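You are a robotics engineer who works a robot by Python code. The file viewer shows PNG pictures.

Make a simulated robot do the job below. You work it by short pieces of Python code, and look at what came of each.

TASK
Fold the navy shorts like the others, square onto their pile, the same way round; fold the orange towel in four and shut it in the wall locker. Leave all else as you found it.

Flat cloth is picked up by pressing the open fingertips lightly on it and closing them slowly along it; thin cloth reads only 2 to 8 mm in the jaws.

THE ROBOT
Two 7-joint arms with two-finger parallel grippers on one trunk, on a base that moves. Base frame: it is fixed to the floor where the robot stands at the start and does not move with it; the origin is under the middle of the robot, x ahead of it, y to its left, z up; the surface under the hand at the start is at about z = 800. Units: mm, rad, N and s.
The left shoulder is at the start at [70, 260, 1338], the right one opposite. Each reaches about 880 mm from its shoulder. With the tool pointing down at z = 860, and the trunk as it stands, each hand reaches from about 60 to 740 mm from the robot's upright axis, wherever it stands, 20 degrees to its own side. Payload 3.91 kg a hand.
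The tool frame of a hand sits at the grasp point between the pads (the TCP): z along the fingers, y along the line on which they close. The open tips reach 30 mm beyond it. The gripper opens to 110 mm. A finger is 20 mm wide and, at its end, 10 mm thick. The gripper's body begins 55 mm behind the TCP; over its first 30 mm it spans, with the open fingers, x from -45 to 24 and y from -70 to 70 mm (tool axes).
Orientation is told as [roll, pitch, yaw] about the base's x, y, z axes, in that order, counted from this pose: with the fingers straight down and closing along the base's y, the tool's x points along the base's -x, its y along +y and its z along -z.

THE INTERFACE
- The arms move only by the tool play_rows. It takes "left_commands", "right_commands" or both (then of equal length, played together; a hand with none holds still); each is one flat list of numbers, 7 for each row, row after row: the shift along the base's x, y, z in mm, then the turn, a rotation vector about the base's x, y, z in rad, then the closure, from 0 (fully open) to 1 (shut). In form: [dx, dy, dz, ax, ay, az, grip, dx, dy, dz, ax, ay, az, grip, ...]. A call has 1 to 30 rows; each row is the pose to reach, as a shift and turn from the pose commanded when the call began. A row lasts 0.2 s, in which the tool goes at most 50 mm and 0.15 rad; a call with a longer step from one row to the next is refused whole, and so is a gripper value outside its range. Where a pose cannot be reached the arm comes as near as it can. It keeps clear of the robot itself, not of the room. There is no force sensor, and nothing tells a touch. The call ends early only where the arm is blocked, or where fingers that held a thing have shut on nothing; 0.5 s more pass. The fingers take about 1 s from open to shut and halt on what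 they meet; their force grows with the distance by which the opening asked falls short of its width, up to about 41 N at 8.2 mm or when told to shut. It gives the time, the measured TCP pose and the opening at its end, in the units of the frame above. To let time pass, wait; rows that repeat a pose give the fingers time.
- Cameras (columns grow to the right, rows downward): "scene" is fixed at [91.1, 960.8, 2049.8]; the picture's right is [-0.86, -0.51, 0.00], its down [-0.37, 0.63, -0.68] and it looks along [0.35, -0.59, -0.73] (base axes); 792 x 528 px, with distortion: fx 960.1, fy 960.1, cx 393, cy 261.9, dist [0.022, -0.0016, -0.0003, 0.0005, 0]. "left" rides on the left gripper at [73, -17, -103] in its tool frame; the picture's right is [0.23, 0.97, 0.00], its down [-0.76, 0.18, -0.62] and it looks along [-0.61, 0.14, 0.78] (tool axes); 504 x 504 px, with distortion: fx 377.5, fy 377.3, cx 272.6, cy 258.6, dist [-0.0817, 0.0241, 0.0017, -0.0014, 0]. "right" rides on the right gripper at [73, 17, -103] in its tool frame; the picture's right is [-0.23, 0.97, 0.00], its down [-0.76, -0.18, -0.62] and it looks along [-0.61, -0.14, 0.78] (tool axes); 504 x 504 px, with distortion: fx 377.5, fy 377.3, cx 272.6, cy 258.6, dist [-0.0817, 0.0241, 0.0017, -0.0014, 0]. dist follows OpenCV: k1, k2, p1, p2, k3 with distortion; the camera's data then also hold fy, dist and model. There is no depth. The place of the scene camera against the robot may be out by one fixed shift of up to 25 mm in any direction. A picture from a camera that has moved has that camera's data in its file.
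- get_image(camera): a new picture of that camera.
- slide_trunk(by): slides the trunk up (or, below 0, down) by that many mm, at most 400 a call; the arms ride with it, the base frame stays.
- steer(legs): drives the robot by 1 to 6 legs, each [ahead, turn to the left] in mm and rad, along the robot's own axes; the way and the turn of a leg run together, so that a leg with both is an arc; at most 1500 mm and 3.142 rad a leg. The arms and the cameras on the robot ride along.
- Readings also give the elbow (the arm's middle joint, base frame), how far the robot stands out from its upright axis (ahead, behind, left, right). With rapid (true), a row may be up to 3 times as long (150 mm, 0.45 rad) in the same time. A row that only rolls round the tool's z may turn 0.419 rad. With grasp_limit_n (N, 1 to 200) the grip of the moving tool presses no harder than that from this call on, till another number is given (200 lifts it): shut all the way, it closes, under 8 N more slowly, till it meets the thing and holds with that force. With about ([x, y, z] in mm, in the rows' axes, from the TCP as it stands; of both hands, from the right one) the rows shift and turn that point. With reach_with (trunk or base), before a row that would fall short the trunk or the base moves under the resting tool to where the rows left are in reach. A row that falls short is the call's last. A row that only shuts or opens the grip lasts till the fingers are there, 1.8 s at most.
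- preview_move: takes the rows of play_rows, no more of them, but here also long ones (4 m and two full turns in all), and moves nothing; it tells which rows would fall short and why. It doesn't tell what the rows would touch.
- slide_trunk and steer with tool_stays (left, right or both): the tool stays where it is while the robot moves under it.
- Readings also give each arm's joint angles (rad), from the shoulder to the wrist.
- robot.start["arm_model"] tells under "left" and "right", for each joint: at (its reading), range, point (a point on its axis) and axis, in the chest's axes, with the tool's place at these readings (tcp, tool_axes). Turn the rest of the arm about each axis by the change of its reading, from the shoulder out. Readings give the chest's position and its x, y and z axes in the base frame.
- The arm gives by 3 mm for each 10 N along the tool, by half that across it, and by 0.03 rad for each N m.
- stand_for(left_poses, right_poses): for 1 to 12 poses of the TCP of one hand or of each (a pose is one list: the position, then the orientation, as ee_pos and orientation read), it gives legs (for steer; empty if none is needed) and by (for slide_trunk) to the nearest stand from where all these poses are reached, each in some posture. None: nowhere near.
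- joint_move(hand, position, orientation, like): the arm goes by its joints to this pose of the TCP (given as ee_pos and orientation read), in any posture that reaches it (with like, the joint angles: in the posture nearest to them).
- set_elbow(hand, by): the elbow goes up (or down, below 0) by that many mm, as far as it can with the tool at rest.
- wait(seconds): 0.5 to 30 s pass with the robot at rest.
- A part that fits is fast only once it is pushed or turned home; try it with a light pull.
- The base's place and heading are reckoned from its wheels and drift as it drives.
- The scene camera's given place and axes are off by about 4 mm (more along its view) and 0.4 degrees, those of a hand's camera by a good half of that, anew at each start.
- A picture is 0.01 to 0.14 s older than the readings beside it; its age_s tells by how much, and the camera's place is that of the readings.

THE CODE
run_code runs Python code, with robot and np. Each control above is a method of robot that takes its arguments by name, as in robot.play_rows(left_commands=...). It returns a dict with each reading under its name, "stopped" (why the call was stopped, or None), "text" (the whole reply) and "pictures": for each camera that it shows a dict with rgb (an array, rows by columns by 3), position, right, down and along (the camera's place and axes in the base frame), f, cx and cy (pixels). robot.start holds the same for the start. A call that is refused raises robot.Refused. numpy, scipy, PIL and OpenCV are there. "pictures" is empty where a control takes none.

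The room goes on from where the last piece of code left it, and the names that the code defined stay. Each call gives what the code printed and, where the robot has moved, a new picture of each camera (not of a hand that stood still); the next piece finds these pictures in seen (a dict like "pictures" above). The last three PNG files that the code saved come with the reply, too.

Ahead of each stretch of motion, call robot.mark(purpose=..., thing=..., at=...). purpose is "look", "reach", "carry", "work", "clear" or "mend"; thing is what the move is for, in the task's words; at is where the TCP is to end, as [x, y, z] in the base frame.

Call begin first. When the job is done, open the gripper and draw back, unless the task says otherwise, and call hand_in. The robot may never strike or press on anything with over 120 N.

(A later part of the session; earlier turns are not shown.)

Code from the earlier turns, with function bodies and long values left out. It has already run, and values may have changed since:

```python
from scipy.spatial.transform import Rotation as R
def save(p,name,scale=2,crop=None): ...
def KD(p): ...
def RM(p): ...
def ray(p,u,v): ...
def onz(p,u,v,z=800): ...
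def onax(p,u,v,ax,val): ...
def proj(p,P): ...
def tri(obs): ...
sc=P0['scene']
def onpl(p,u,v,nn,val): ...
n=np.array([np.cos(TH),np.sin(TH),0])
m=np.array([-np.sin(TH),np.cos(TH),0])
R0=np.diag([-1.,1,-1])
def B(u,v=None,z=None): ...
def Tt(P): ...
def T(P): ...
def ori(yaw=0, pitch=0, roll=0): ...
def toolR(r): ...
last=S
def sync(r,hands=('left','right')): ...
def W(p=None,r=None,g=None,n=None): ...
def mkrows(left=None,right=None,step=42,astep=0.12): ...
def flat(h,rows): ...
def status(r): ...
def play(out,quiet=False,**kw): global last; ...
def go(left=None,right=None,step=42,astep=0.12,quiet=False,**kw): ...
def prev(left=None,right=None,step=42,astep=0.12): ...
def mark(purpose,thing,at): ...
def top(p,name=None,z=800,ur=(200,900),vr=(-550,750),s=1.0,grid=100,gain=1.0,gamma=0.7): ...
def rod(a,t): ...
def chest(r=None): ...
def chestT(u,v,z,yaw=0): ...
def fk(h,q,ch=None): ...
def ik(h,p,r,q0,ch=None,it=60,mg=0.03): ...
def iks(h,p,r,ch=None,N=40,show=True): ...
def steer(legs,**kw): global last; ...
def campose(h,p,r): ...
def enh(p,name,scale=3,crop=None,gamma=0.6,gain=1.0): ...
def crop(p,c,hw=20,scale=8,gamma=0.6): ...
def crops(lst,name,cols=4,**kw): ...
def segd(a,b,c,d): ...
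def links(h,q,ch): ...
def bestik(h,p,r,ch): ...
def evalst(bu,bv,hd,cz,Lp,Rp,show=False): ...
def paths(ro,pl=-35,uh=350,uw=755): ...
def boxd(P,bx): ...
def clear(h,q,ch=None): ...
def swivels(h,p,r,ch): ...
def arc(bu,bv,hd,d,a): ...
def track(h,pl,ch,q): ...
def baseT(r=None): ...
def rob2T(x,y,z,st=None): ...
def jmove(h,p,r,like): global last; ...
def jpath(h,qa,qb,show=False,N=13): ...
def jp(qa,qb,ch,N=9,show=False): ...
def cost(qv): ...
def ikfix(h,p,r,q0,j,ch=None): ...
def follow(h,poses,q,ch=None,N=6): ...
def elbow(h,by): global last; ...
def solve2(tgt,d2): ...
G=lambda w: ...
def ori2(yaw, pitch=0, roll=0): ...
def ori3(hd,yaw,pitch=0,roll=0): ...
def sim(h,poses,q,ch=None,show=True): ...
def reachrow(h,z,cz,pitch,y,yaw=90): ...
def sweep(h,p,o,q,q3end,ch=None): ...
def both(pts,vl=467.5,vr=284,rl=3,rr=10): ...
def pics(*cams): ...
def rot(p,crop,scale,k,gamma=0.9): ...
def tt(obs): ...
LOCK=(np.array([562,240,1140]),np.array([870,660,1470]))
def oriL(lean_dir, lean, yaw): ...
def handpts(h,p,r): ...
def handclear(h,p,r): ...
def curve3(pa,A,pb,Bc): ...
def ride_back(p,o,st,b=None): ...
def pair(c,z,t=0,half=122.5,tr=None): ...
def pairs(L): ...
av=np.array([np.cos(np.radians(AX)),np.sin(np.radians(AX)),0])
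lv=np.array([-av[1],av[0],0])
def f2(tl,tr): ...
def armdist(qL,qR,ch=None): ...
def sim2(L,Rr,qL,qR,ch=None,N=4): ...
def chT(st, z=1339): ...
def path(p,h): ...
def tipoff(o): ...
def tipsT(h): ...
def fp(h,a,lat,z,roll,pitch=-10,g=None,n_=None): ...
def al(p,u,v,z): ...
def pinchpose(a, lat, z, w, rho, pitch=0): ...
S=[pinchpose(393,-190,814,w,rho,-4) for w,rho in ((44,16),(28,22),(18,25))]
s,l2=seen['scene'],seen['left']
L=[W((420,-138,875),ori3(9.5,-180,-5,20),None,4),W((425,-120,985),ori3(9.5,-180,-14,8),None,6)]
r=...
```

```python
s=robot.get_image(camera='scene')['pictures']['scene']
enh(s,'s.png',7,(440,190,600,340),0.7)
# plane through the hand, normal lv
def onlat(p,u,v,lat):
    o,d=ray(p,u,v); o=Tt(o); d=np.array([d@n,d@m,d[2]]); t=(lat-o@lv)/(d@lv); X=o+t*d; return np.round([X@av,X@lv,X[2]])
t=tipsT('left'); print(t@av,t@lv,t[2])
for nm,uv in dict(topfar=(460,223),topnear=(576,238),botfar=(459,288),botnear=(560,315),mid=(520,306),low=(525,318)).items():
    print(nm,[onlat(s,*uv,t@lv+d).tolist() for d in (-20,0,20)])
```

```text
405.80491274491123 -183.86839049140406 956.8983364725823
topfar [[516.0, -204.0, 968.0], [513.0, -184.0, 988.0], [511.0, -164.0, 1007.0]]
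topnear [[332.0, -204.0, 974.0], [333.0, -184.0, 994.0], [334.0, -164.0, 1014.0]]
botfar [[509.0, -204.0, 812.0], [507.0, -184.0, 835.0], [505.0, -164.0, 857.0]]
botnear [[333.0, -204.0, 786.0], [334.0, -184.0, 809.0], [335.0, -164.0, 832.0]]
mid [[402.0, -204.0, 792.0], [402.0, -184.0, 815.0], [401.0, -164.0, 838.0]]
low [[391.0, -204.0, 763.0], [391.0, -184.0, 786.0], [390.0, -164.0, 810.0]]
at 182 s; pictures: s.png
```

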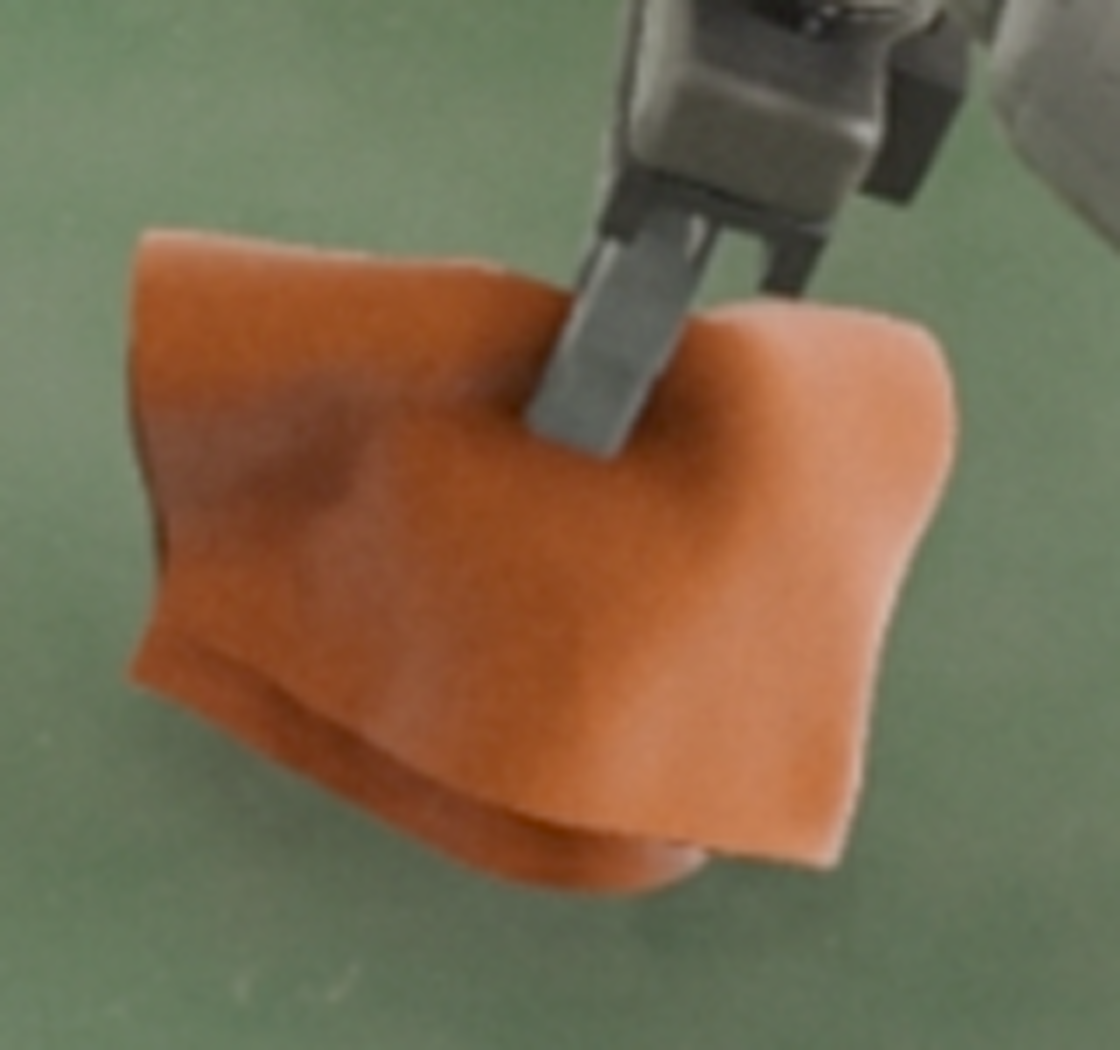

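```python
b0=baseT(); qL=np.array(last['left_joint angles']); qR=np.array(last['right_joint angles'])
p1=rob2T(500,150,1080); o1=ori3(-15,-150,-32); print(p1)
q1=sim('left',[(p1,o1)],qL)
for d,a in ((-120,33),):
    for s_ in np.linspace(0,1,6):
        st=arc(*b0,d*s_,a*s_); ch=chT(st,1342)
        print(np.round(st),clear('left',q1,ch),np.round(T(fk('left',q1,ch)[0])),np.round(T(fk('left',q1,ch)[2][3])),'R',np.round(T(fk('right',qR,ch)[0])),np.round(T(fk('right',qR,ch)[2][3])))
q=sim('left',[((440,320,1230),ori3(8,-110,-58)),((470,420,1320),ori3(6,-90,-70))],q1,ch)
q_=sweep('left',(470,420,1320),ori3(6,-90,-70),q,-0.9,ch); print(np.round(q_,2),T(fk('left',q_,ch)[2][3]))
for qq in (q,q_):
    print('--'); sim('left',[((600,440,1310),ori3(4,-90,-72)),((720,440,1290),ori3(2,-90,-72)),((652,440,1205),ori3(2,-90,-52)),((520,440,1260),ori3(2,-90,-60))],qq,ch)
```

```text
(np.float64(510.81432349640954), np.float64(-147.24176644821483), 1080)
   l [ 511. -147. 1080.] [ 1.9   0.12 -2.15  2.16 -1.31 -0.44  1.26] 0 elbow [5.230e+02 1.000e+00 1.449e+03] (229, 524)
[  6. -15. -31.] (233, 529) [ 512. -154. 1080.] [ 525.   -5. 1448.] R [ 304. -370.  912.] [ 168. -567. 1274.]
[-15.  -4. -25.] (185, 503) [ 504.  -83. 1080.] [ 499.   66. 1448.] R [ 322. -322.  912.] [ 209. -533. 1274.]
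[-38.   5. -18.] (144, 483) [ 487.  -14. 1080.] [ 465.  133. 1448.] R [ 334. -272.  912.] [ 246. -495. 1274.]
[-61.  11. -12.] (145, 468) [ 462.   52. 1080.] [ 424.  196. 1448.] R [ 340. -222.  912.] [ 278. -453. 1274.]
[-85.  14.  -5.] (186, 419) [ 430.  116. 1080.] [ 376.  254. 1448.] R [ 340. -171.  912.] [ 306. -408. 1274.]
[-109.   15.    2.] (192, 376) [ 391.  175. 1080.] [ 321.  306. 1448.] R [ 335. -120.  912.] [ 328. -359. 1274.]
   l [ 440  320 1230] [ 2.17  0.63 -2.18  2.38 -1.31 -0.82  1.5 ] 0 elbow [ 228.  486. 1508.] (122, 215)
   l [ 470  420 1320] [ 2.21  1.13 -2.    2.24 -0.94 -0.79  0.96] 0 elbow [ 107.  611. 1444.] (92, 118)
   min [ 1.43  1.09 -2.    2.23 -1.43 -0.82  0.93] max [ 2.21  1.16 -0.9   2.24 -0.94 -0.79  0.96] clear [ 92 103]
[ 1.43  1.09 -0.9   2.23 -1.43 -0.82  0.93] [ 147.1  606.4 1333.2]
--
   l [ 600  440 1310] [ 2.    0.99 -1.99  1.76 -0.48 -0.62  0.53] 0 elbow [ 165.  584. 1426.] (0, 124)
   l [ 720  440 1290] [ 1.83  0.72 -1.99  1.2  -0.29 -0.33  0.43] 0 elbow [ 247.  514. 1409.] (0, 181)
   l [ 652  440 1205] [ 1.86  0.78 -2.02  1.36 -0.62 -0.26  0.56] 0 elbow [ 232.  530. 1412.] (0, 167)
   l [ 520  440 1260] [ 2.06  1.11 -2.    1.98 -0.74 -0.56  0.69] 0 elbow [ 126.  608. 1421.] (42, 111)
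--
   l [ 600  440 1310] [ 1.27  0.96 -0.87  1.73 -0.82 -0.77  0.17] 0 elbow [ 182.  579. 1292.] (0, 126)
   l [ 720  440 1290] [ 1.35  0.71 -0.96  1.17 -0.54 -0.54 -0.21] 0 elbow [ 252.  512. 1293.] (0, 182)
   l [ 652  440 1205] [ 1.31  0.76 -0.92  1.28 -1.01 -0.61  0.07] 0 elbow [ 238.  528. 1286.] (0, 169)
   l [ 520  440 1260] [ 1.23  1.05 -0.8   1.95 -1.22 -0.69  0.52] 0 elbow [ 151.  601. 1294.] (42, 110)
at 182 s; pictures: none, as the robot has not moved
```

```python
L=[W(p1,o1,None,8)]
r=prev(L)
if 'every row' in r['text']:
    mark('carry','orange towel',p1)
    r=go(L)
    q1=np.array(last['left_joint angles']); cl=[]
    for s_ in np.linspace(0,1,11):
        st=arc(*b0,-140*s_,34*s_); cl.append(clear('left',q1,chT(st,1342)))
    print(cl,st)
    if not r['stopped'] and min(c[0] for c in cl)>115:
        mark('carry','orange towel',rob2T(500,150,1080,st))
        r=steer([[-140,float(np.radians(34))]])
```

```text
8 rows; every row is in reach
left tcp [ 510.2 -146.3 1080.7] ypr [-160.9   27.4   17.5] w 8.4 elbow [ 514.8   -4.4 1462. ] q [1.946, 0.091, -2.203, 2.175, -1.251, -0.428, 1.274]
right tcp [ 304.2 -365.2  912.5] ypr [12.  -8.1 -0.2] w 54.0 elbow [ 167.5 -562.1 1274. ] q [1.421, 0.417, -2.007, 1.948, -1.04, -0.401, 2.276]
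t 184.3 base [7.9, -14.3, -0.402] chest z 1339.8 stopped None
[(240, 529), (217, 514), (192, 501), (169, 490), (155, 480), (153, 473), (163, 466), (183, 445), (195, 420), (198, 398), (209, 378)] (np.float64(-127.90530668149661), np.float64(18.878460366630904), np.float64(2.6592086063439706))
left tcp [ 366.   188.7 1080.2] ypr [-127.2   27.3   17.2] w 8.4 elbow [ 289.9  310.4 1461. ] q [1.944, 0.093, -2.199, 2.168, -1.251, -0.421, 1.269]
right tcp [ 314.6 -107.7  912.1] ypr [45.6 -8.1 -0.1] w 54.0 elbow [ 309.1 -347.3 1273. ] q [1.421, 0.417, -2.005, 1.948, -1.04, -0.401, 2.276]
t 187.4 base [-125.5, 0.6, 0.188] chest z 1339.8 stopped None
base T [-124.1   18.7    0. ] 2.4637185190625406
at 188 s; pictures: scene, right, left
```

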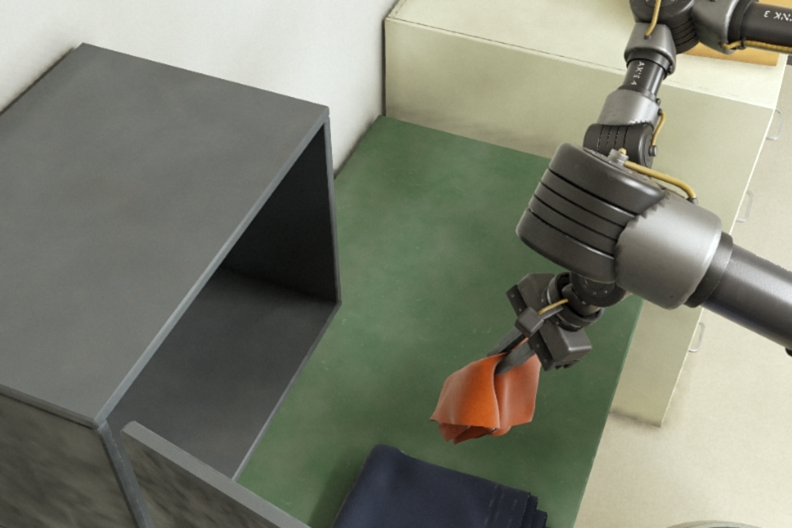

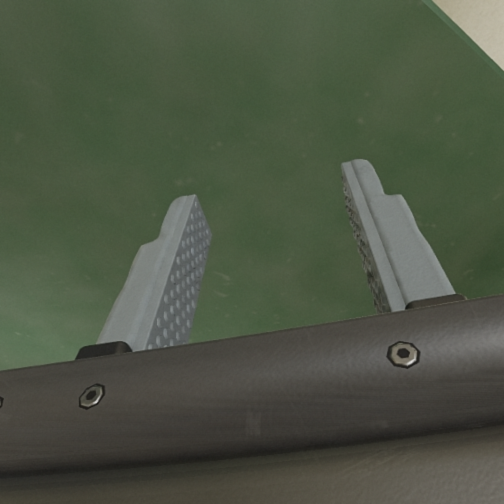

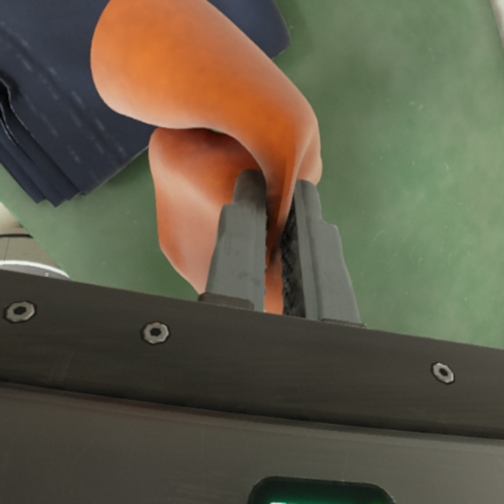

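```python
s,l=pics('scene','left')
enh(s,'s.png',7,(415,320,565,460),0.7); enh(l,'l.png',2,None,0.7)
t=tipsT('left'); print(t)
Rm=toolR(R.from_euler('xyz',last['left_orientation'])); print('tool axes',[np.round([a@n,a@m,a[2]],2).tolist() for a in Rm.T])
print('proj tips',proj(s,B(t)[None]))
```

```text
[ 381.0074404   193.79654794 1054.72590651]
tool axes [[0.54, 0.71, 0.46], [0.68, -0.69, 0.26], [0.5, 0.17, -0.85]]
proj tips [[501.58592496 364.88933476]]
at 188 s; pictures: s.png, l.png
```

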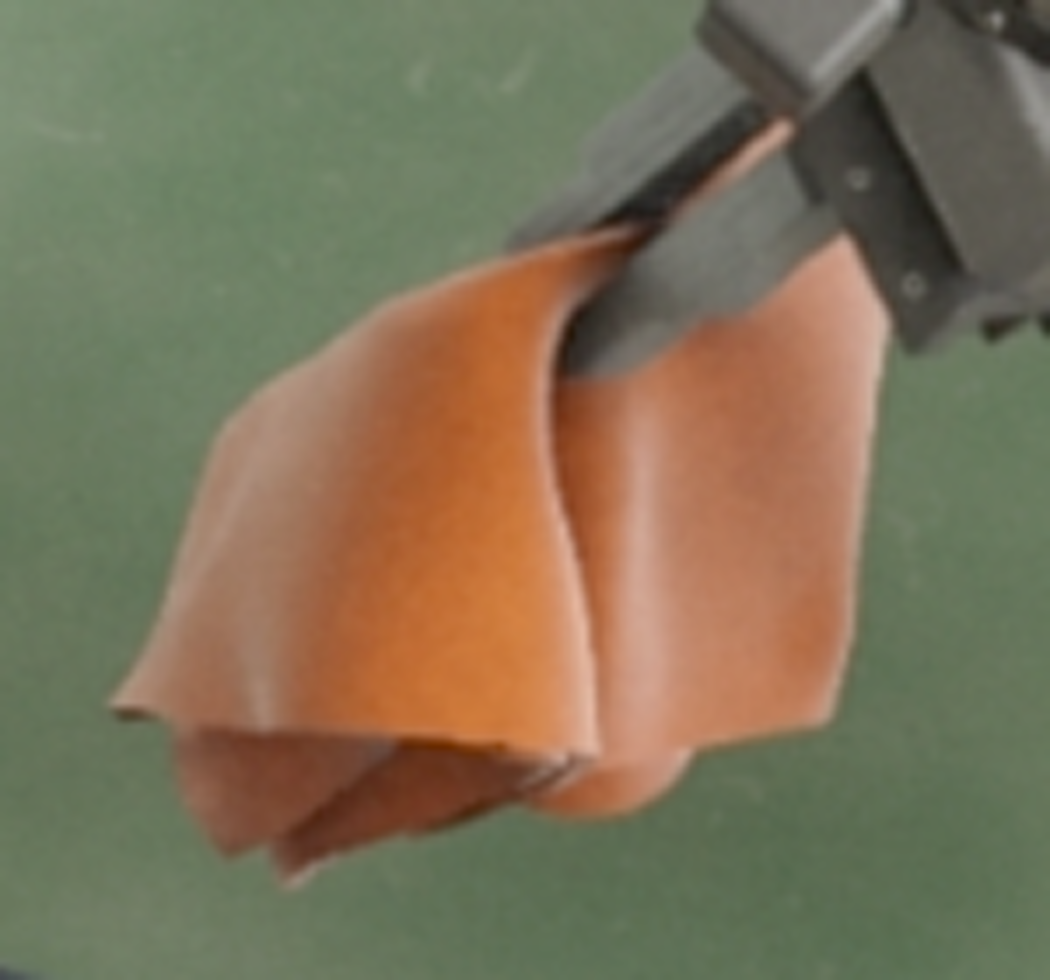

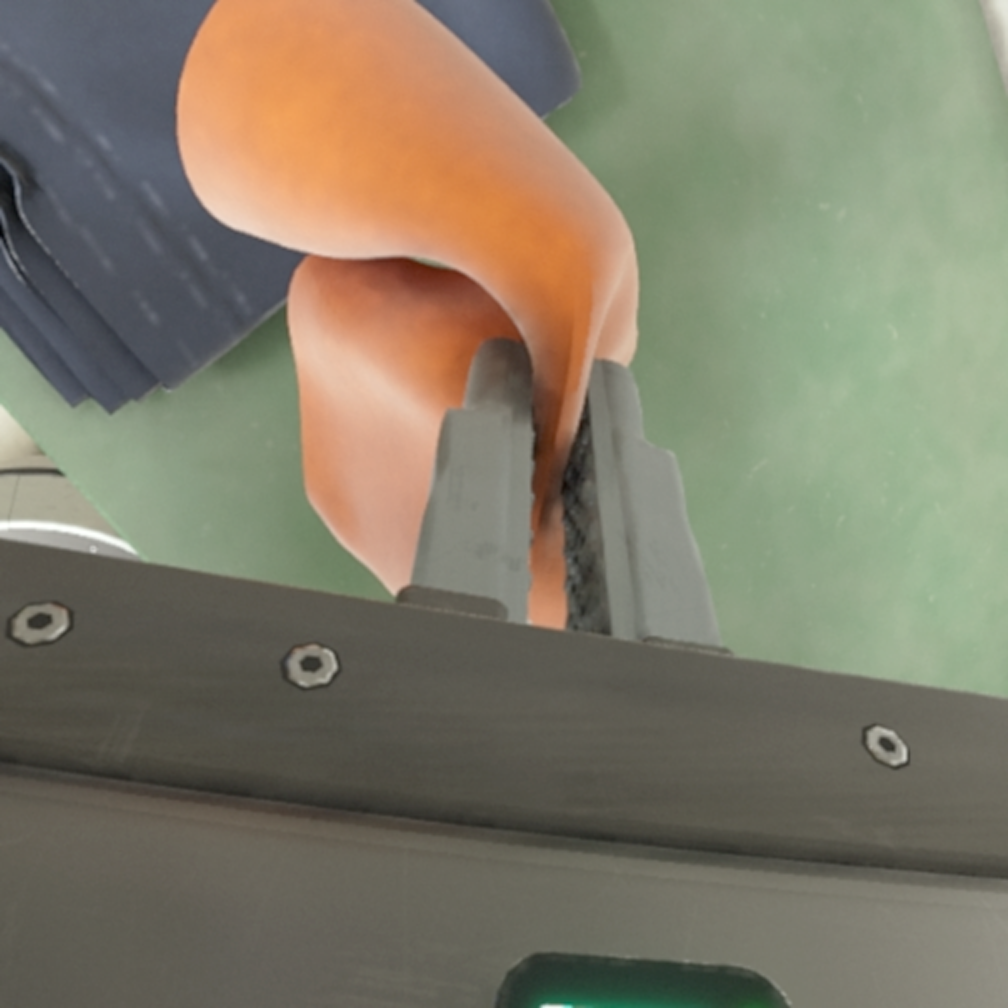

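```python
qL=np.array(last['left_joint angles']); b0=baseT()
for cz in (1340,1425):
    ch=chT(b0,cz); print('chest',cz)
    for th in (12,22):
        q=sim('left',[((420,300,1130),ori3(8,-95,-15)),((490,425,1240),ori3(3,-90,-th)),((590,430,1235),ori3(2,-90,-38)),((695,430,1232),ori3(2,-90,-51))],qL,ch); print()
print(last['text'][-420:])
```

```text
chest 1340
   l [ 420  300 1130] [ 2.03  0.57 -2.13  1.93 -1.11 -0.01  1.32] 0 elbow [ 237.  477. 1472.] (142, 219)
   l [ 490  425 1240] [ 2.19  0.62 -2.23  1.4  -1.22  0.39  0.75] 0 elbow [ 204.  494. 1511.] (72, 212)
   l [ 590  430 1235] [ 2.08  0.68 -2.18  1.39 -0.85  0.    0.74] 0 elbow [ 210.  511. 1475.] (0, 190)
   l [ 695  430 1232] [ 1.89  0.53 -2.17  1.   -0.57 -0.01  0.62] 0 elbow [ 259.  464. 1431.] (0, 225)

   l [ 420  300 1130] [ 2.03  0.57 -2.13  1.93 -1.11 -0.01  1.32] 0 elbow [ 237.  477. 1472.] (142, 219)
   l [ 490  425 1240] [ 2.21  0.73 -2.18  1.59 -1.13  0.17  0.85] 0 elbow [ 179.  527. 1503.] (72, 182)
   l [ 590  430 1235] [ 2.07  0.68 -2.17  1.39 -0.86 -0.    0.74] 0 elbow [ 210.  512. 1473.] (0, 189)
   l [ 695  430 1232] [ 1.89  0.53 -2.16  1.   -0.58 -0.01  0.62] 0 elbow [ 259.  465. 1430.] (0, 225)

chest 1425
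   l [ 420  300 1130] [ 1.85  0.55 -2.18  1.88 -1.02 -0.17  1.29] 0 elbow [ 258.  473. 1500.] (142, 222)
   l [ 490  425 1240] [ 2.04  0.66 -2.23  1.47 -1.1   0.25  0.81] 0 elbow [ 217.  508. 1551.] (72, 208)
   l [ 590  430 1235] [ 1.92  0.7  -2.19  1.41 -0.72 -0.11  0.73] 0 elbow [ 223.  518. 1514.] (0, 186)
   l [ 695  430 1232] [ 1.75  0.53 -2.18  1.   -0.44 -0.09  0.61] 0 elbow [ 268.  467. 1467.] (0, 224)

   l [ 420  300 1130] [ 1.85  0.55 -2.18  1.88 -1.02 -0.17  1.29] 0 elbow [ 258.  473. 1500.] (142, 222)
   l [ 490  425 1240] [ 2.05  0.76 -2.2   1.64 -1.01  0.03  0.87] 0 elbow [ 194.  536. 1544.] (72, 182)
   l [ 590  430 1235] [ 1.92  0.7  -2.18  1.41 -0.73 -0.12  0.73] 0 elbow [ 222.  519. 1512.] (0, 185)
   l [ 695  430 1232] [ 1.74  0.54 -2.17  1.   -0.45 -0.09  0.6 ] 0 elbow [ 268.  468. 1466.] (0, 224)

_orientation: [-0.002, -0.141, 0.941]
right_width: 54.0
right_joint angles: [1.421, 0.417, -2.005, 1.948, -1.04, -0.401, 2.276]
right_elbow: [356.0, -299.0, 1273.0]
trunk travel left (down, up): [-850.0, 90.0]
robot x, y, heading: [-125.5, 0.6, 0.188]
stands out: [530.0, 280.0, 350.0, 460.0]
chest position: [-128.6, 2.9, 1339.8]
chest axes: [[0.9825, 0.1865, -0.0009], [-0.1865, 0.9825, 0.0005], [0.001, -0.0004, 1.0]]
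at 188 s; pictures: none, as the robot has not moved
```

```python
L=[W((420,290,1135),ori3(5,-105,-8),None,6),W((470,410,1235),ori3(3,-90,-3),None,5)]
q=sim('left',[(Tt(w['p']),w['r']) for w in L],qL)
r=prev(L)
if 'every row' in r['text']:
    mark('carry','orange towel',(470,410,1235))
    r=go(L); print(clear('left',np.array(last['left_joint angles'])))
```

```text
l [ 420.  290. 1135.] [ 2.02  0.51 -2.13  1.8  -1.13  0.17  1.04] 0 elbow [ 240.  460. 1474.] (142, 235)
   l [ 470.  410. 1235.] [ 2.16  0.52 -2.26  1.3  -1.31  0.55  0.7 ] 0 elbow [ 217.  466. 1513.] (92, 237)
11 rows; every row is in reach
left tcp [ 470.   410.6 1236. ] ypr [-87.1  -0.1   3.1] w 8.4 elbow [ 215.7  466.7 1514. ] q [2.166, 0.525, -2.265, 1.302, -1.309, 0.55, 0.695]
right tcp [ 314.1 -107.2  912.4] ypr [45.6 -8.1 -0.2] w 54.0 elbow [ 309.1 -347.3 1274. ] q [1.419, 0.417, -2.005, 1.946, -1.04, -0.403, 2.274]
t 191.3 base [-125.5, 0.6, 0.188] chest z 1340.3 stopped None
(92, 237)
at 192 s; pictures: scene, left
```

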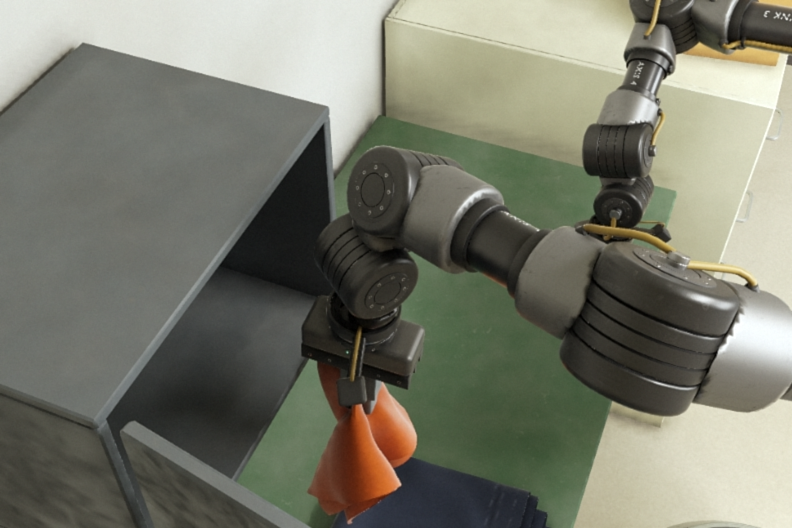

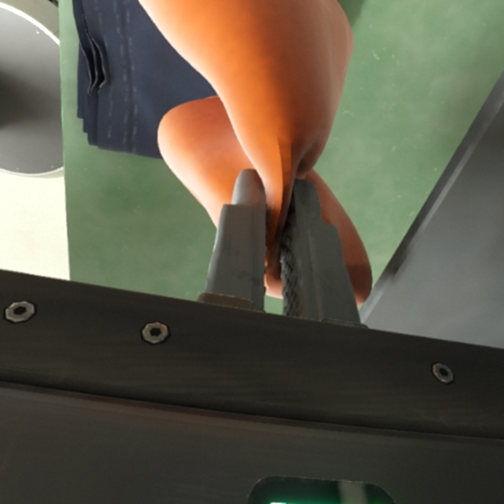

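```python
s,l=pics('scene','left'); sA,lA=s,l
enh(s,'s.png',6,(280,345,450,528),0.7); enh(l,'l.png',2.2,None,0.55); enh(sc,'sc.png',2,(0,30,400,528),0.6)
t=tipsT('left'); print(t,'proj tips',proj(s,B(t)[None]))
```

```text
[ 471.58102245  410.6255013  1206.04378928] proj tips [[368.43140637 405.45883951]]
at 194 s; pictures: s.png, l.png, sc.png
```

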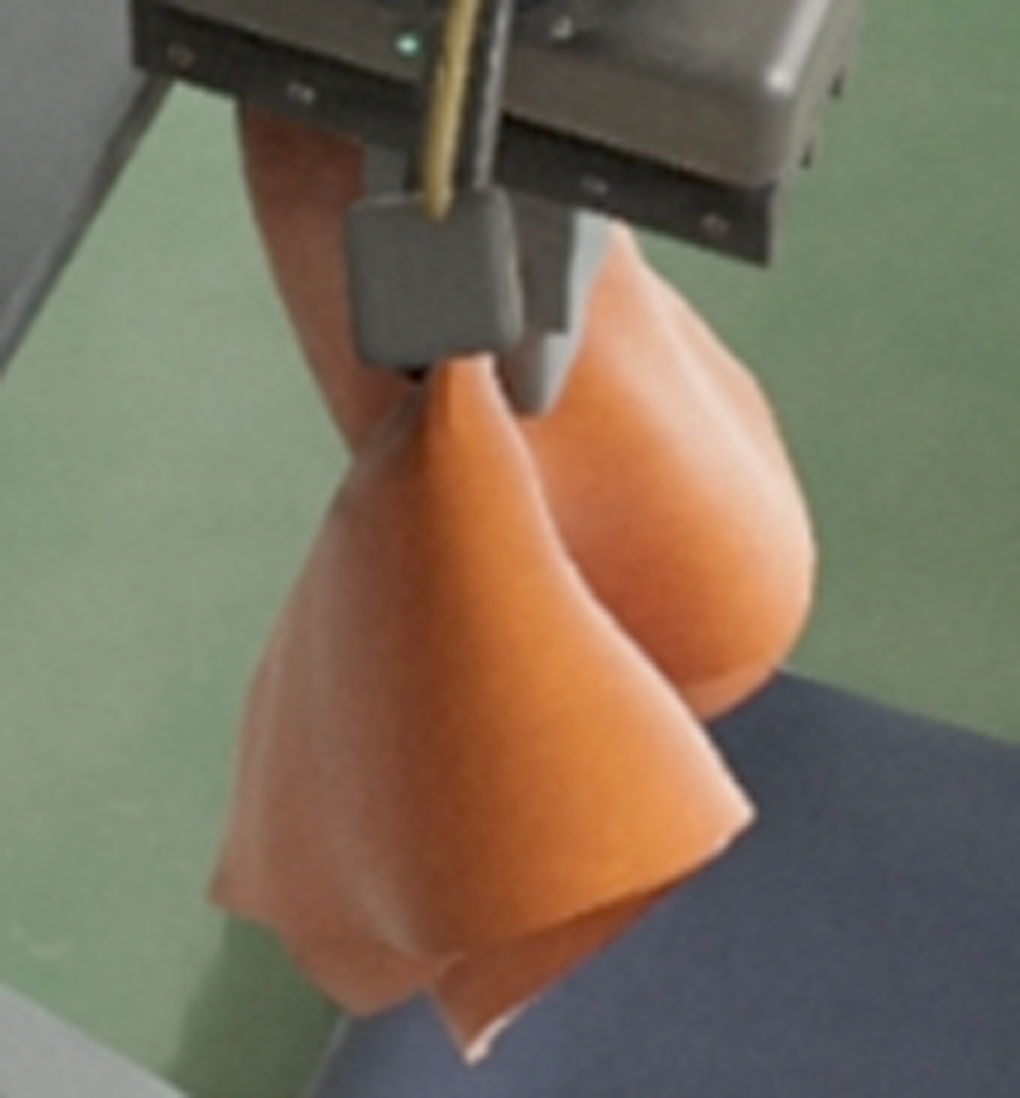

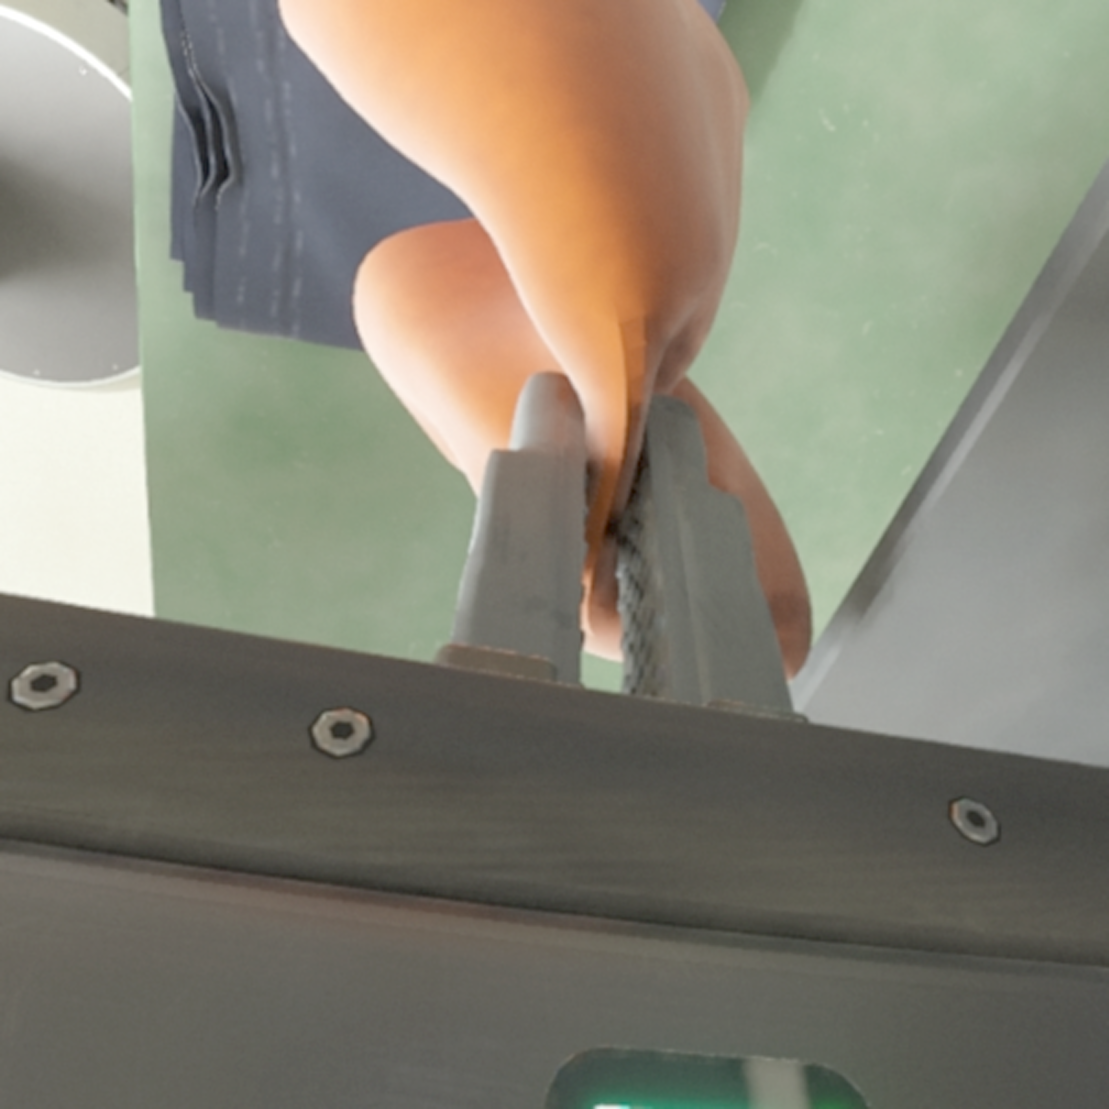

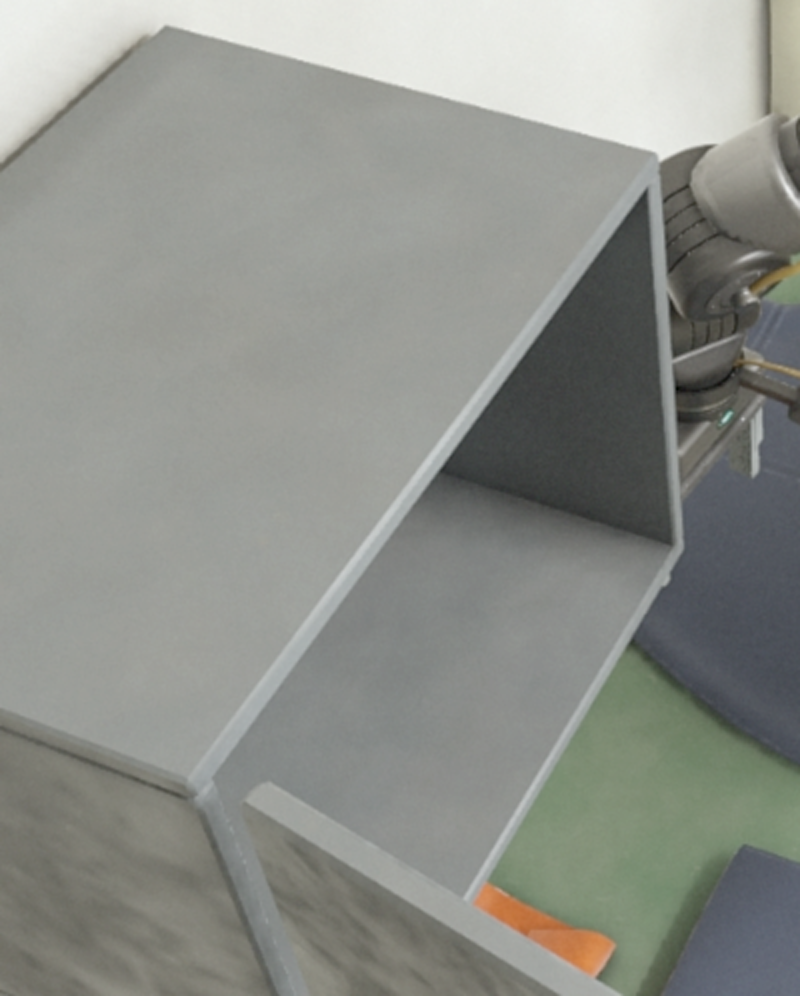

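```python
def onsph(p,u,v,c,rad):
    o,d=ray(p,u,v); d=d/np.linalg.norm(d); c=B(c); b=(c-o)@d; h=rad**2-np.sum((o+b*d-c)**2)
    if h<0: return ['miss',np.round(Tt(o+b*d)-Tt(c)).tolist()]
    return [np.round(Tt(o+(b+k*np.sqrt(h))*d)-Tt(c)).tolist() for k in (-1,1)]
t=tipsT('left')
print('closed end',onsph(s,405,481,t+[0,0,30],116))
for uv in ((315,494),(341,514),(358,521),(353,504)): print(uv,onsph(s,*uv,t,155))
print('bulge',tt([(s,414,440),(l,163,128)]))
# locker front edge: planes through each camera and the edge line
def edge_from(obsA,obsB):
    Ns=[];Ds=[]
    for p,(a,b) in (obsA,obsB):
        o,d1=ray(p,*a); _,d2=ray(p,*b); N=np.cross(d1,d2); N/=np.linalg.norm(N); Ns.append(N); Ds.append(N@o)
    out=[]
    for v in (300,450):
        X=np.linalg.solve(np.array([Ns[0],Ns[1],m]),[Ds[0],Ds[1],v]); out.append(np.round(Tt(X),1).tolist())
    return out
enh(l,'l.png',6,(350,60,504,330),0.5); enh(sc,'sc.png',7,(215,290,355,490),0.6)
```

```text
closed end [[-76.0, 88.0, 5.0], [-55.0, 32.0, -97.0]]
(315, 494) [[-10.0, 143.0, 58.0], [49.0, 47.0, -139.0]]
(341, 514) [[-36.0, 145.0, 42.0], [12.0, 57.0, -144.0]]
(358, 521) [[-51.0, 142.0, 35.0], [-9.0, 57.0, -144.0]]
(353, 504) [[-45.0, 138.0, 55.0], [6.0, 37.0, -150.0]]
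bulge ([420.2, 412.2, 1170.1], [1.8, 1.8])
at 194 s; pictures: l.png, sc.png
```

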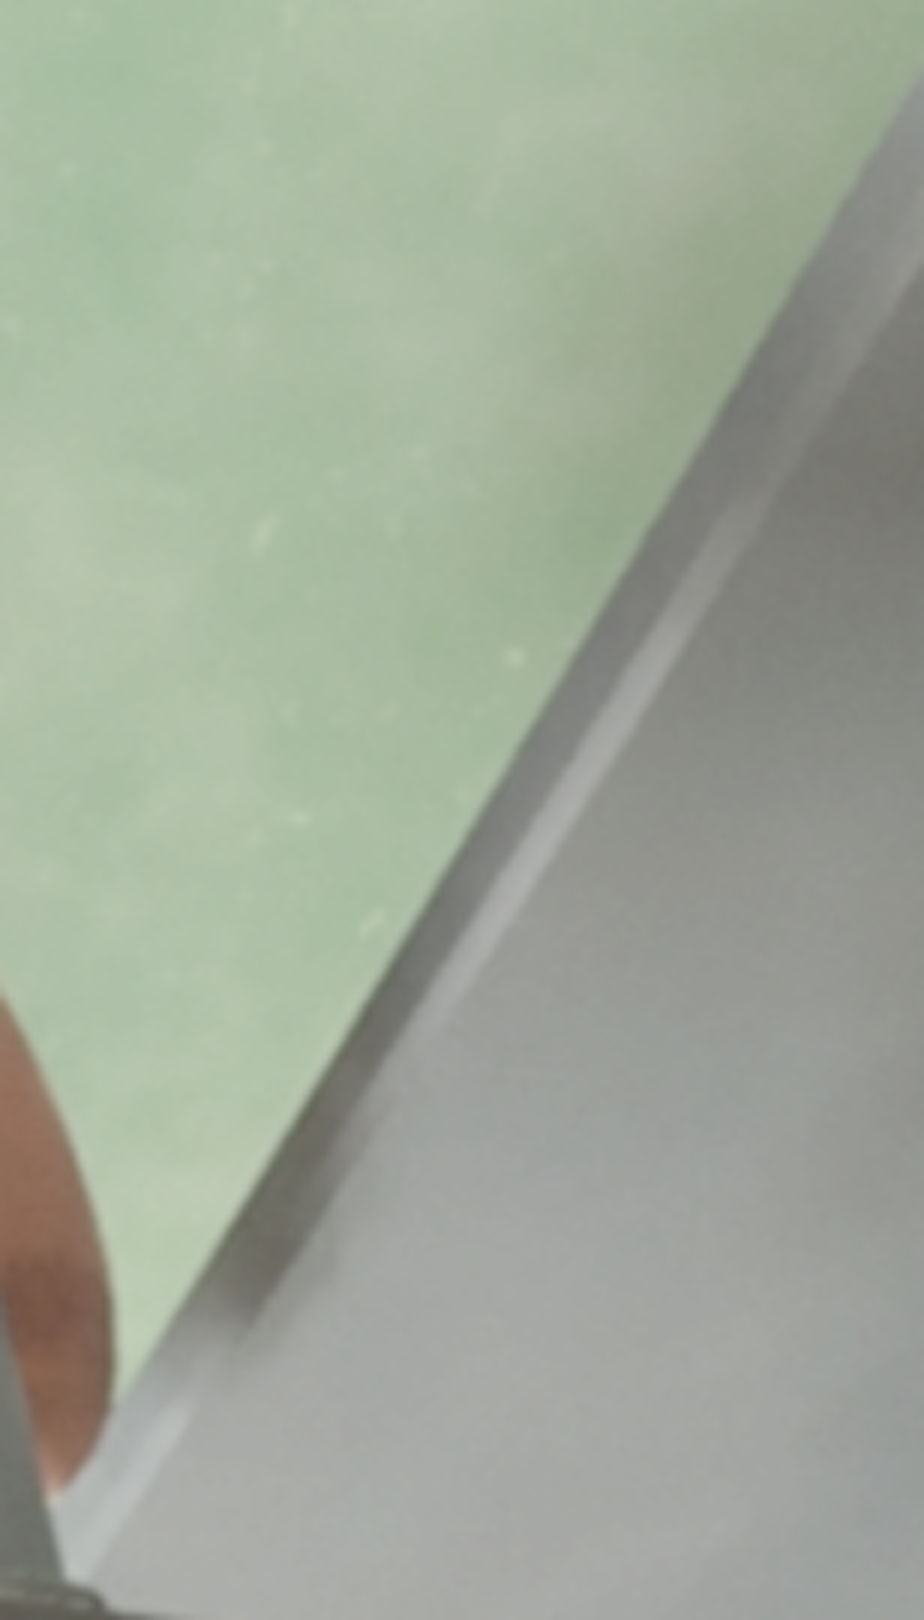

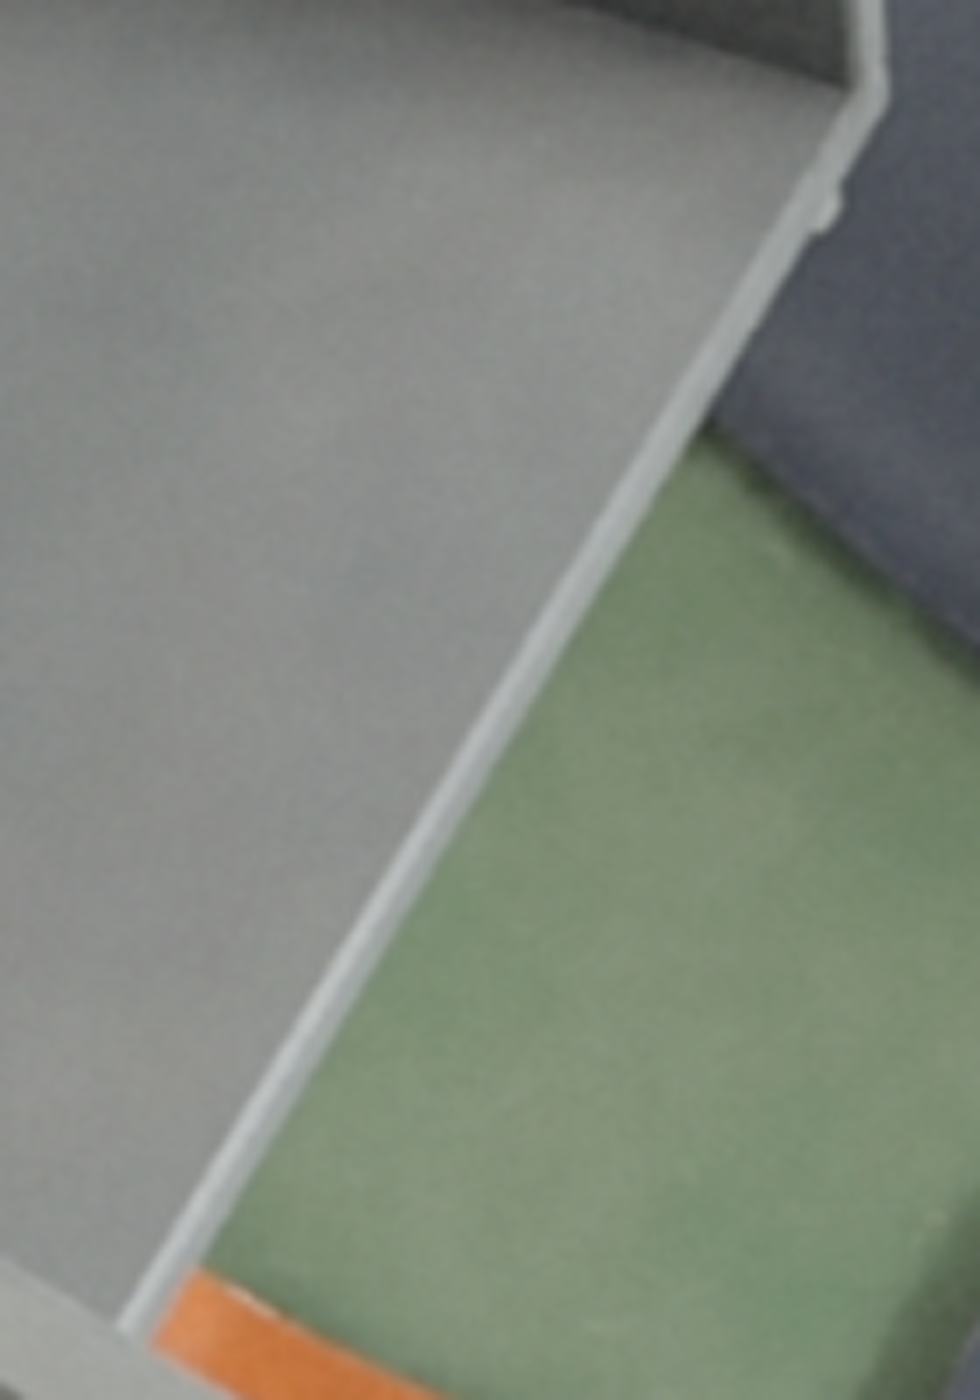

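```python
for z in (1140,1155,1170,1185):
    print(z,'hand lower edge',[np.round(Tt(onz(l,350+a/6,60+b/6,z))[:2],1).tolist() for a,b in ((920,72),(120,1400))],'upper',[np.round(Tt(onz(l,350+a/6,60+b/6,z))[:2],1).tolist() for a,b in ((920,265),(95,1570))])
    print(z,'scene lower',[np.round(Tt(onz(sc,215+a/7-.5,290+b/7-.5,z))[:2],1).tolist() for a,b in ((888,100),(203,1265))],'upper',[np.round(Tt(onz(sc,215+a/7-.5,290+b/7-.5,z))[:2],1).tolist() for a,b in ((852,92),(117,1325))])
for z in (1445,1460,1475):
    print(z,'top: back right, front right, front left',[np.round(Tt(onz(sc,a/2-.5,30+b/2-.5,z))[:2],1).tolist() for a,b in ((165,26),(655,154),(188,780))])
```

```text
1140 hand lower edge [[579.4, 477.0], [578.3, 314.2]] upper [[589.8, 463.0], [589.1, 283.9]]
1140 scene lower [[581.6, 242.4], [582.3, 496.8]] upper [[588.3, 243.1], [589.5, 510.9]]
1155 hand lower edge [[569.0, 477.4], [568.1, 327.0]] upper [[578.6, 464.4], [578.0, 299.0]]
1155 scene lower [[575.8, 253.9], [576.5, 504.0]] upper [[582.4, 254.6], [583.6, 517.9]]
1170 hand lower edge [[558.7, 477.8], [557.8, 339.8]] upper [[567.5, 465.9], [566.9, 314.1]]
1170 scene lower [[569.9, 265.3], [570.7, 511.3]] upper [[576.4, 266.0], [577.6, 525.0]]
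1185 hand lower edge [[548.3, 478.2], [547.5, 352.5]] upper [[556.4, 467.4], [555.9, 329.1]]
1185 scene lower [[564.1, 276.8], [564.9, 518.6]] upper [[570.5, 277.5], [571.7, 532.0]]
1445 top: back right, front right, front left [[878.9, 240.7], [584.8, 241.3], [587.9, 648.4]]
1460 top: back right, front right, front left [[862.8, 258.0], [576.0, 258.6], [579.0, 655.6]]
1475 top: back right, front right, front left [[846.7, 275.2], [567.2, 275.9], [570.1, 662.8]]
at 194 s; pictures: none, as the robot has not moved
```

```python
def pair(u,v,z,phi,th,sp=132):
    # u,v,z = midpoint of the fingertips
    out=[]
    for sg,yaw in ((1,-90),(-1,90)):
        o=ori3(phi,yaw,-th); a=np.radians(phi)
        out.append((np.array([u-sg*sp/2*np.sin(a),v+sg*sp/2*np.cos(a),z])-tipoff(o),o))
    return out
def walls(P):
    # distance of points (table frame) to the locker's five boards
    bx=[((566,254,1156),(865,268,1460)),((566,638,1156),(865,652,1460)),((566,254,1446),(865,652,1460)),((566,254,1156),(865,652,1171)),((845,254,1156),(865,652,1460))]
    return [round(boxd(P,(np.array(a,float),np.array(b,float))).min()) for a,b in bx]
def armpts(h,q,ch):
    s_=np.linspace(0,1,9)[:,None]; P,Rm,pts,_=fk(h,q,ch)
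    X=np.vstack([a+s_*(b-a) for a,b in ((pts[1],pts[3]),(pts[3],pts[4]),(pts[4],pts[5]),(pts[5],pts[6]))]); return np.stack([X@n,X@m,X[:,2]],1)
print(LOCK)
qR=np.array(last['right_joint angles']); qL=np.array(last['left_joint angles'])
ch1=chT(b0)
pk0=pair(345,10,812,0,15)
qL0,e=follow('left',[((400,150,1000),ori3(0,-90,-5)),pk0[0]],qL,ch1); print(np.round(qL0,2),e)
qR0,e=follow('right',[pk0[1]],qR,ch1); print(np.round(qR0,2),e)
def sim3(seq,qL,qR,ch,N=5,show=True):
    worst=0
    for A in seq:
        a=fk('left',qL,ch); b=fk('right',qR,ch); (pl,ol),(pr,orr)=A
        pl0=Tt(a[0]); ol0=R.from_matrix(a[1]@R0); pr0=Tt(b[0]); or0=R.from_matrix(b[1]@R0); md=1e9;eL=eR=0; wl=wr=1e9; dd=1e9
        for s_ in np.linspace(0,1,N+1)[1:]:
            qL,e=follow('left',[(pl0+s_*(np.array(pl)-pl0),R.from_rotvec(s_*(ol*ol0.inv()).as_rotvec())*ol0)],qL,ch,N=1); eL=max(eL,e)
            qR,e=follow('right',[(pr0+s_*(np.array(pr)-pr0),R.from_rotvec(s_*(orr*or0.inv()).as_rotvec())*or0)],qR,ch,N=1); eR=max(eR,e)
            md=min(md,armdist(qL,qR,ch)); wl=min(wl,min(walls(armpts('left',qL,ch)))); wr=min(wr,min(walls(armpts('right',qR,ch)))); dd=min(dd,clear('left',qL,ch)[1])
        worst=max(worst,eL,eR)
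        if show:
            print(' L',np.round(pl),np.round(qL,2),'e',round(eL),np.round(T(fk('left',qL,ch)[2][3])),'wall',wl,'door',dd)
            print(' R',np.round(pr),np.round(qR,2),'e',round(eR),np.round(T(fk('right',qR,ch)[2][3])),'wall',wr,'arms',md)
    return qL,qR,worst
for up in ((430,0,1290,-15,62),(440,20,1290,-10,68)):
    print(up); qa,qb,w=sim3([pair(370,10,960,0,20),pair(410,0,1130,-8,45),pair(*up)],qL0,qR0,ch1)
```

```text
(array([ 562,  240, 1140]), array([ 870,  660, 1470]))
[ 1.36 -0.03 -2.22  1.59 -0.93 -0.48  1.57] 0.17465897528845126
[ 1.34  0.12 -2.19  1.7  -0.96 -0.57  1.6 ] 0.007394222041993667
(430, 0, 1290, -15, 62)
 L [360.  76. 988.] [ 1.66  0.01 -2.07  1.87 -1.15 -0.4   1.81] e 0 [ 318.  273. 1356.] wall 248 door 409
 R [360. -56. 988.] [ 1.64  0.15 -2.06  1.99 -1.21 -0.46  1.87] e 0 [ 340. -250. 1351.] wall 398 arms 115
 L [ 398.   68. 1151.] [ 1.97  0.   -1.99  2.13 -1.3  -0.6   1.97] e 0 [ 293.  270. 1476.] wall 250 door 410
 R [ 380.  -62. 1151.] [ 2.08 -0.09 -2.12  2.27 -1.44 -0.45  2.55] e 0 [ 294. -164. 1507.] wall 404 arms 90
 L [ 421.   71. 1304.] [ 2.2   0.16 -1.85  2.21 -1.27 -0.66  1.79] e 0 [ 248.  327. 1555.] wall 284 door 376
 R [ 387.  -57. 1304.] [ 2.5  -0.2  -2.1   2.27 -1.44 -0.21  2.64] e 0 [ 189. -125. 1621.] wall 406 arms 94
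(440, 20, 1290, -10, 68)
 L [360.  76. 988.] [ 1.66  0.01 -2.07  1.87 -1.15 -0.4   1.81] e 0 [ 318.  273. 1356.] wall 248 door 409
 R [360. -56. 988.] [ 1.64  0.15 -2.06  1.99 -1.21 -0.46  1.87] e 0 [ 340. -250. 1351.] wall 398 arms 115
 L [ 398.   68. 1151.] [ 1.97  0.   -1.99  2.13 -1.3  -0.6   1.97] e 0 [ 293.  270. 1476.] wall 250 door 410
 R [ 380.  -62. 1151.] [ 2.08 -0.09 -2.12  2.27 -1.44 -0.45  2.55] e 0 [ 294. -164. 1507.] wall 404 arms 90
 L [ 424.   90. 1301.] [ 2.23  0.08 -1.95  2.26 -1.41 -0.78  2.08] e 0 [ 246.  296. 1562.] wall 284 door 408
 R [ 401.  -40. 1301.] [ 2.48 -0.29 -2.17  2.26 -1.44 -0.36  2.69] e 0 [ 186.  -96. 1610.] wall 397 arms 89
at 194 s; pictures: none, as the robot has not moved
```

```python
def pair(u,v,z,phi,th,sp=104,cv=10):
    # u,v,z = midpoint of the fingertips; hands converge by cv each
    out=[]
    for sg,yaw in ((1,-90),(-1,90)):
        o=ori3(phi,yaw,-th,-sg*cv); a=np.radians(phi)
        out.append((np.array([u-sg*sp/2*np.sin(a),v+sg*sp/2*np.cos(a),z])-tipoff(o),o))
    return out
print([np.round(x[0]) for x in pair(700,450,1270,0,65)])
def camw(h,p,o):
    sg=-1 if h=='left' else 1
    return np.array([Tt(B(p)+toolR(o)@np.array([x,y+17*sg,z],float)) for x in (55,93) for y in (-18,18) for z in (-84,-124)])
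A=pair(720,450,1270,0,65); print(camw('left',*A[0]).max(0),camw('right',*A[1]).min(0),camw('right',*A[1]).max(0))
import itertools
res=[]
for st in [(0,40,30),(20,60,30),(20,60,40),(-20,100,25),(30,120,25),(0,160,20),(30,200,15)]:
    ch=chT(st)
    for phi in (0,8):
        A=pair(730,452,1270,phi,66); out=[]
        for h,(p,o),q0 in zip(('left','right'),A,([1.8,0.3,-1.9,1.3,-0.5,-0.3,0.5],[1.8,0,-1.7,1.3,-0.5,-0.3,1.5])):
            q,a,b=ik(h,B(p),o,q0,ch,it=150); out.append((q,a+200*b))
        print(st,phi,'L',np.round(out[0][0],2),round(out[0][1]),'R',np.round(out[1][0],2),round(out[1][1]),'arms',armdist(out[0][0],out[1][0],ch),'walls',min(walls(armpts('left',out[0][0],ch))),min(walls(armpts('right',out[1][0],ch))),'door',clear('left',out[0][0],ch)[1])
```

```text
[array([ 673.,  507., 1282.]), array([ 673.,  393., 1282.])]
[ 633.30939833  620.32894039 1330.96448085] [ 576.41319306  279.67105961 1278.90078903] [ 633.30939833  324.03968133 1330.96448085]
(0, 40, 30) 0 L [ 1.75  0.23 -1.86  0.9  -0.3   0.17  0.32] 0 R [ 1.91 -0.22 -2.07  0.88 -1.18 -0.53  1.51] 0 arms 114 walls 94 78 door 111
(0, 40, 30) 8 L [ 1.77  0.26 -1.85  1.05 -0.35 -0.07  0.41] 0 R [ 1.94 -0.1  -2.07  1.06 -1.04 -0.56  1.42] 0 arms 114 walls 98 63 door 138
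(20, 60, 30) 0 L [ 1.77  0.3  -1.85  1.09 -0.31  0.05  0.35] 0 R [ 1.94 -0.16 -2.03  1.07 -1.28 -0.59  1.64] 0 arms 114 walls 94 76 door 111
(20, 60, 30) 8 L [ 1.79  0.31 -1.84  1.21 -0.37 -0.17  0.45] 0 R [ 1.97 -0.05 -2.04  1.23 -1.13 -0.62  1.53] 0 arms 114 walls 98 59 door 121
(20, 60, 40) 0 L [ 1.72 -0.05 -1.84  0.69 -0.3   0.26  0.3 ] 0 R [ 1.99  0.06 -2.07  1.34 -1.43 -0.62  1.87] 0 arms 114 walls 94 65 door 111
(20, 60, 40) 8 L [ 1.75 -0.01 -1.82  0.88 -0.35  0.01  0.4 ] 0 R [ 2.    0.18 -2.04  1.46 -1.3  -0.7   1.71] 0 arms 114 walls 98 45 door 138
(-20, 100, 25) 0 L [ 1.77  0.3  -1.85  1.08 -0.33 -0.01  0.38] 0 R [ 1.94 -0.16 -2.05  1.02 -1.13 -0.56  1.5 ] 0 arms 114 walls 94 77 door 101
(-20, 100, 25) 8 L [ 1.79  0.3  -1.85  1.19 -0.4  -0.22  0.49] 0 R [ 1.95 -0.05 -2.06  1.16 -0.97 -0.58  1.38] 0 arms 114 walls 98 61 door 102
(30, 120, 25) 0 L [ 1.81  0.42 -1.85  1.39 -0.35 -0.19  0.44] 0 R [ 1.98 -0.12 -1.99  1.28 -1.33 -0.63  1.73] 0 arms 114 walls 94 74 door 46
(30, 120, 25) 8 L [ 1.83  0.4  -1.84  1.47 -0.44 -0.39  0.57] 0 R [ 2.   -0.01 -2.    1.41 -1.15 -0.66  1.59] 0 arms 114 walls 98 54 door 51
(0, 160, 20) 0 L [ 1.82  0.44 -1.85  1.41 -0.39 -0.27  0.49] 0 R [ 1.98 -0.11 -2.    1.26 -1.19 -0.63  1.6 ] 0 arms 114 walls 93 73 door 21
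(0, 160, 20) 8 L [ 1.84  0.41 -1.84  1.48 -0.49 -0.45  0.62] 0 R [ 1.99 -0.01 -2.02  1.37 -1.   -0.64  1.44] 0 arms 114 walls 97 58 door 29
(30, 200, 15) 0 L [ 1.86  0.57 -1.85  1.69 -0.47 -0.46  0.6 ] 0 R [ 2.   -0.13 -1.96  1.4  -1.25 -0.66  1.69] 0 arms 114 walls 89 72 door 1
(30, 200, 15) 8 L [ 1.88  0.52 -1.84  1.73 -0.62 -0.63  0.78] 0 R [ 2.02 -0.02 -1.98  1.5  -1.04 -0.68  1.52] 0 arms 114 walls 91 55 door 8
at 194 s; pictures: none, as the robot has not moved
```

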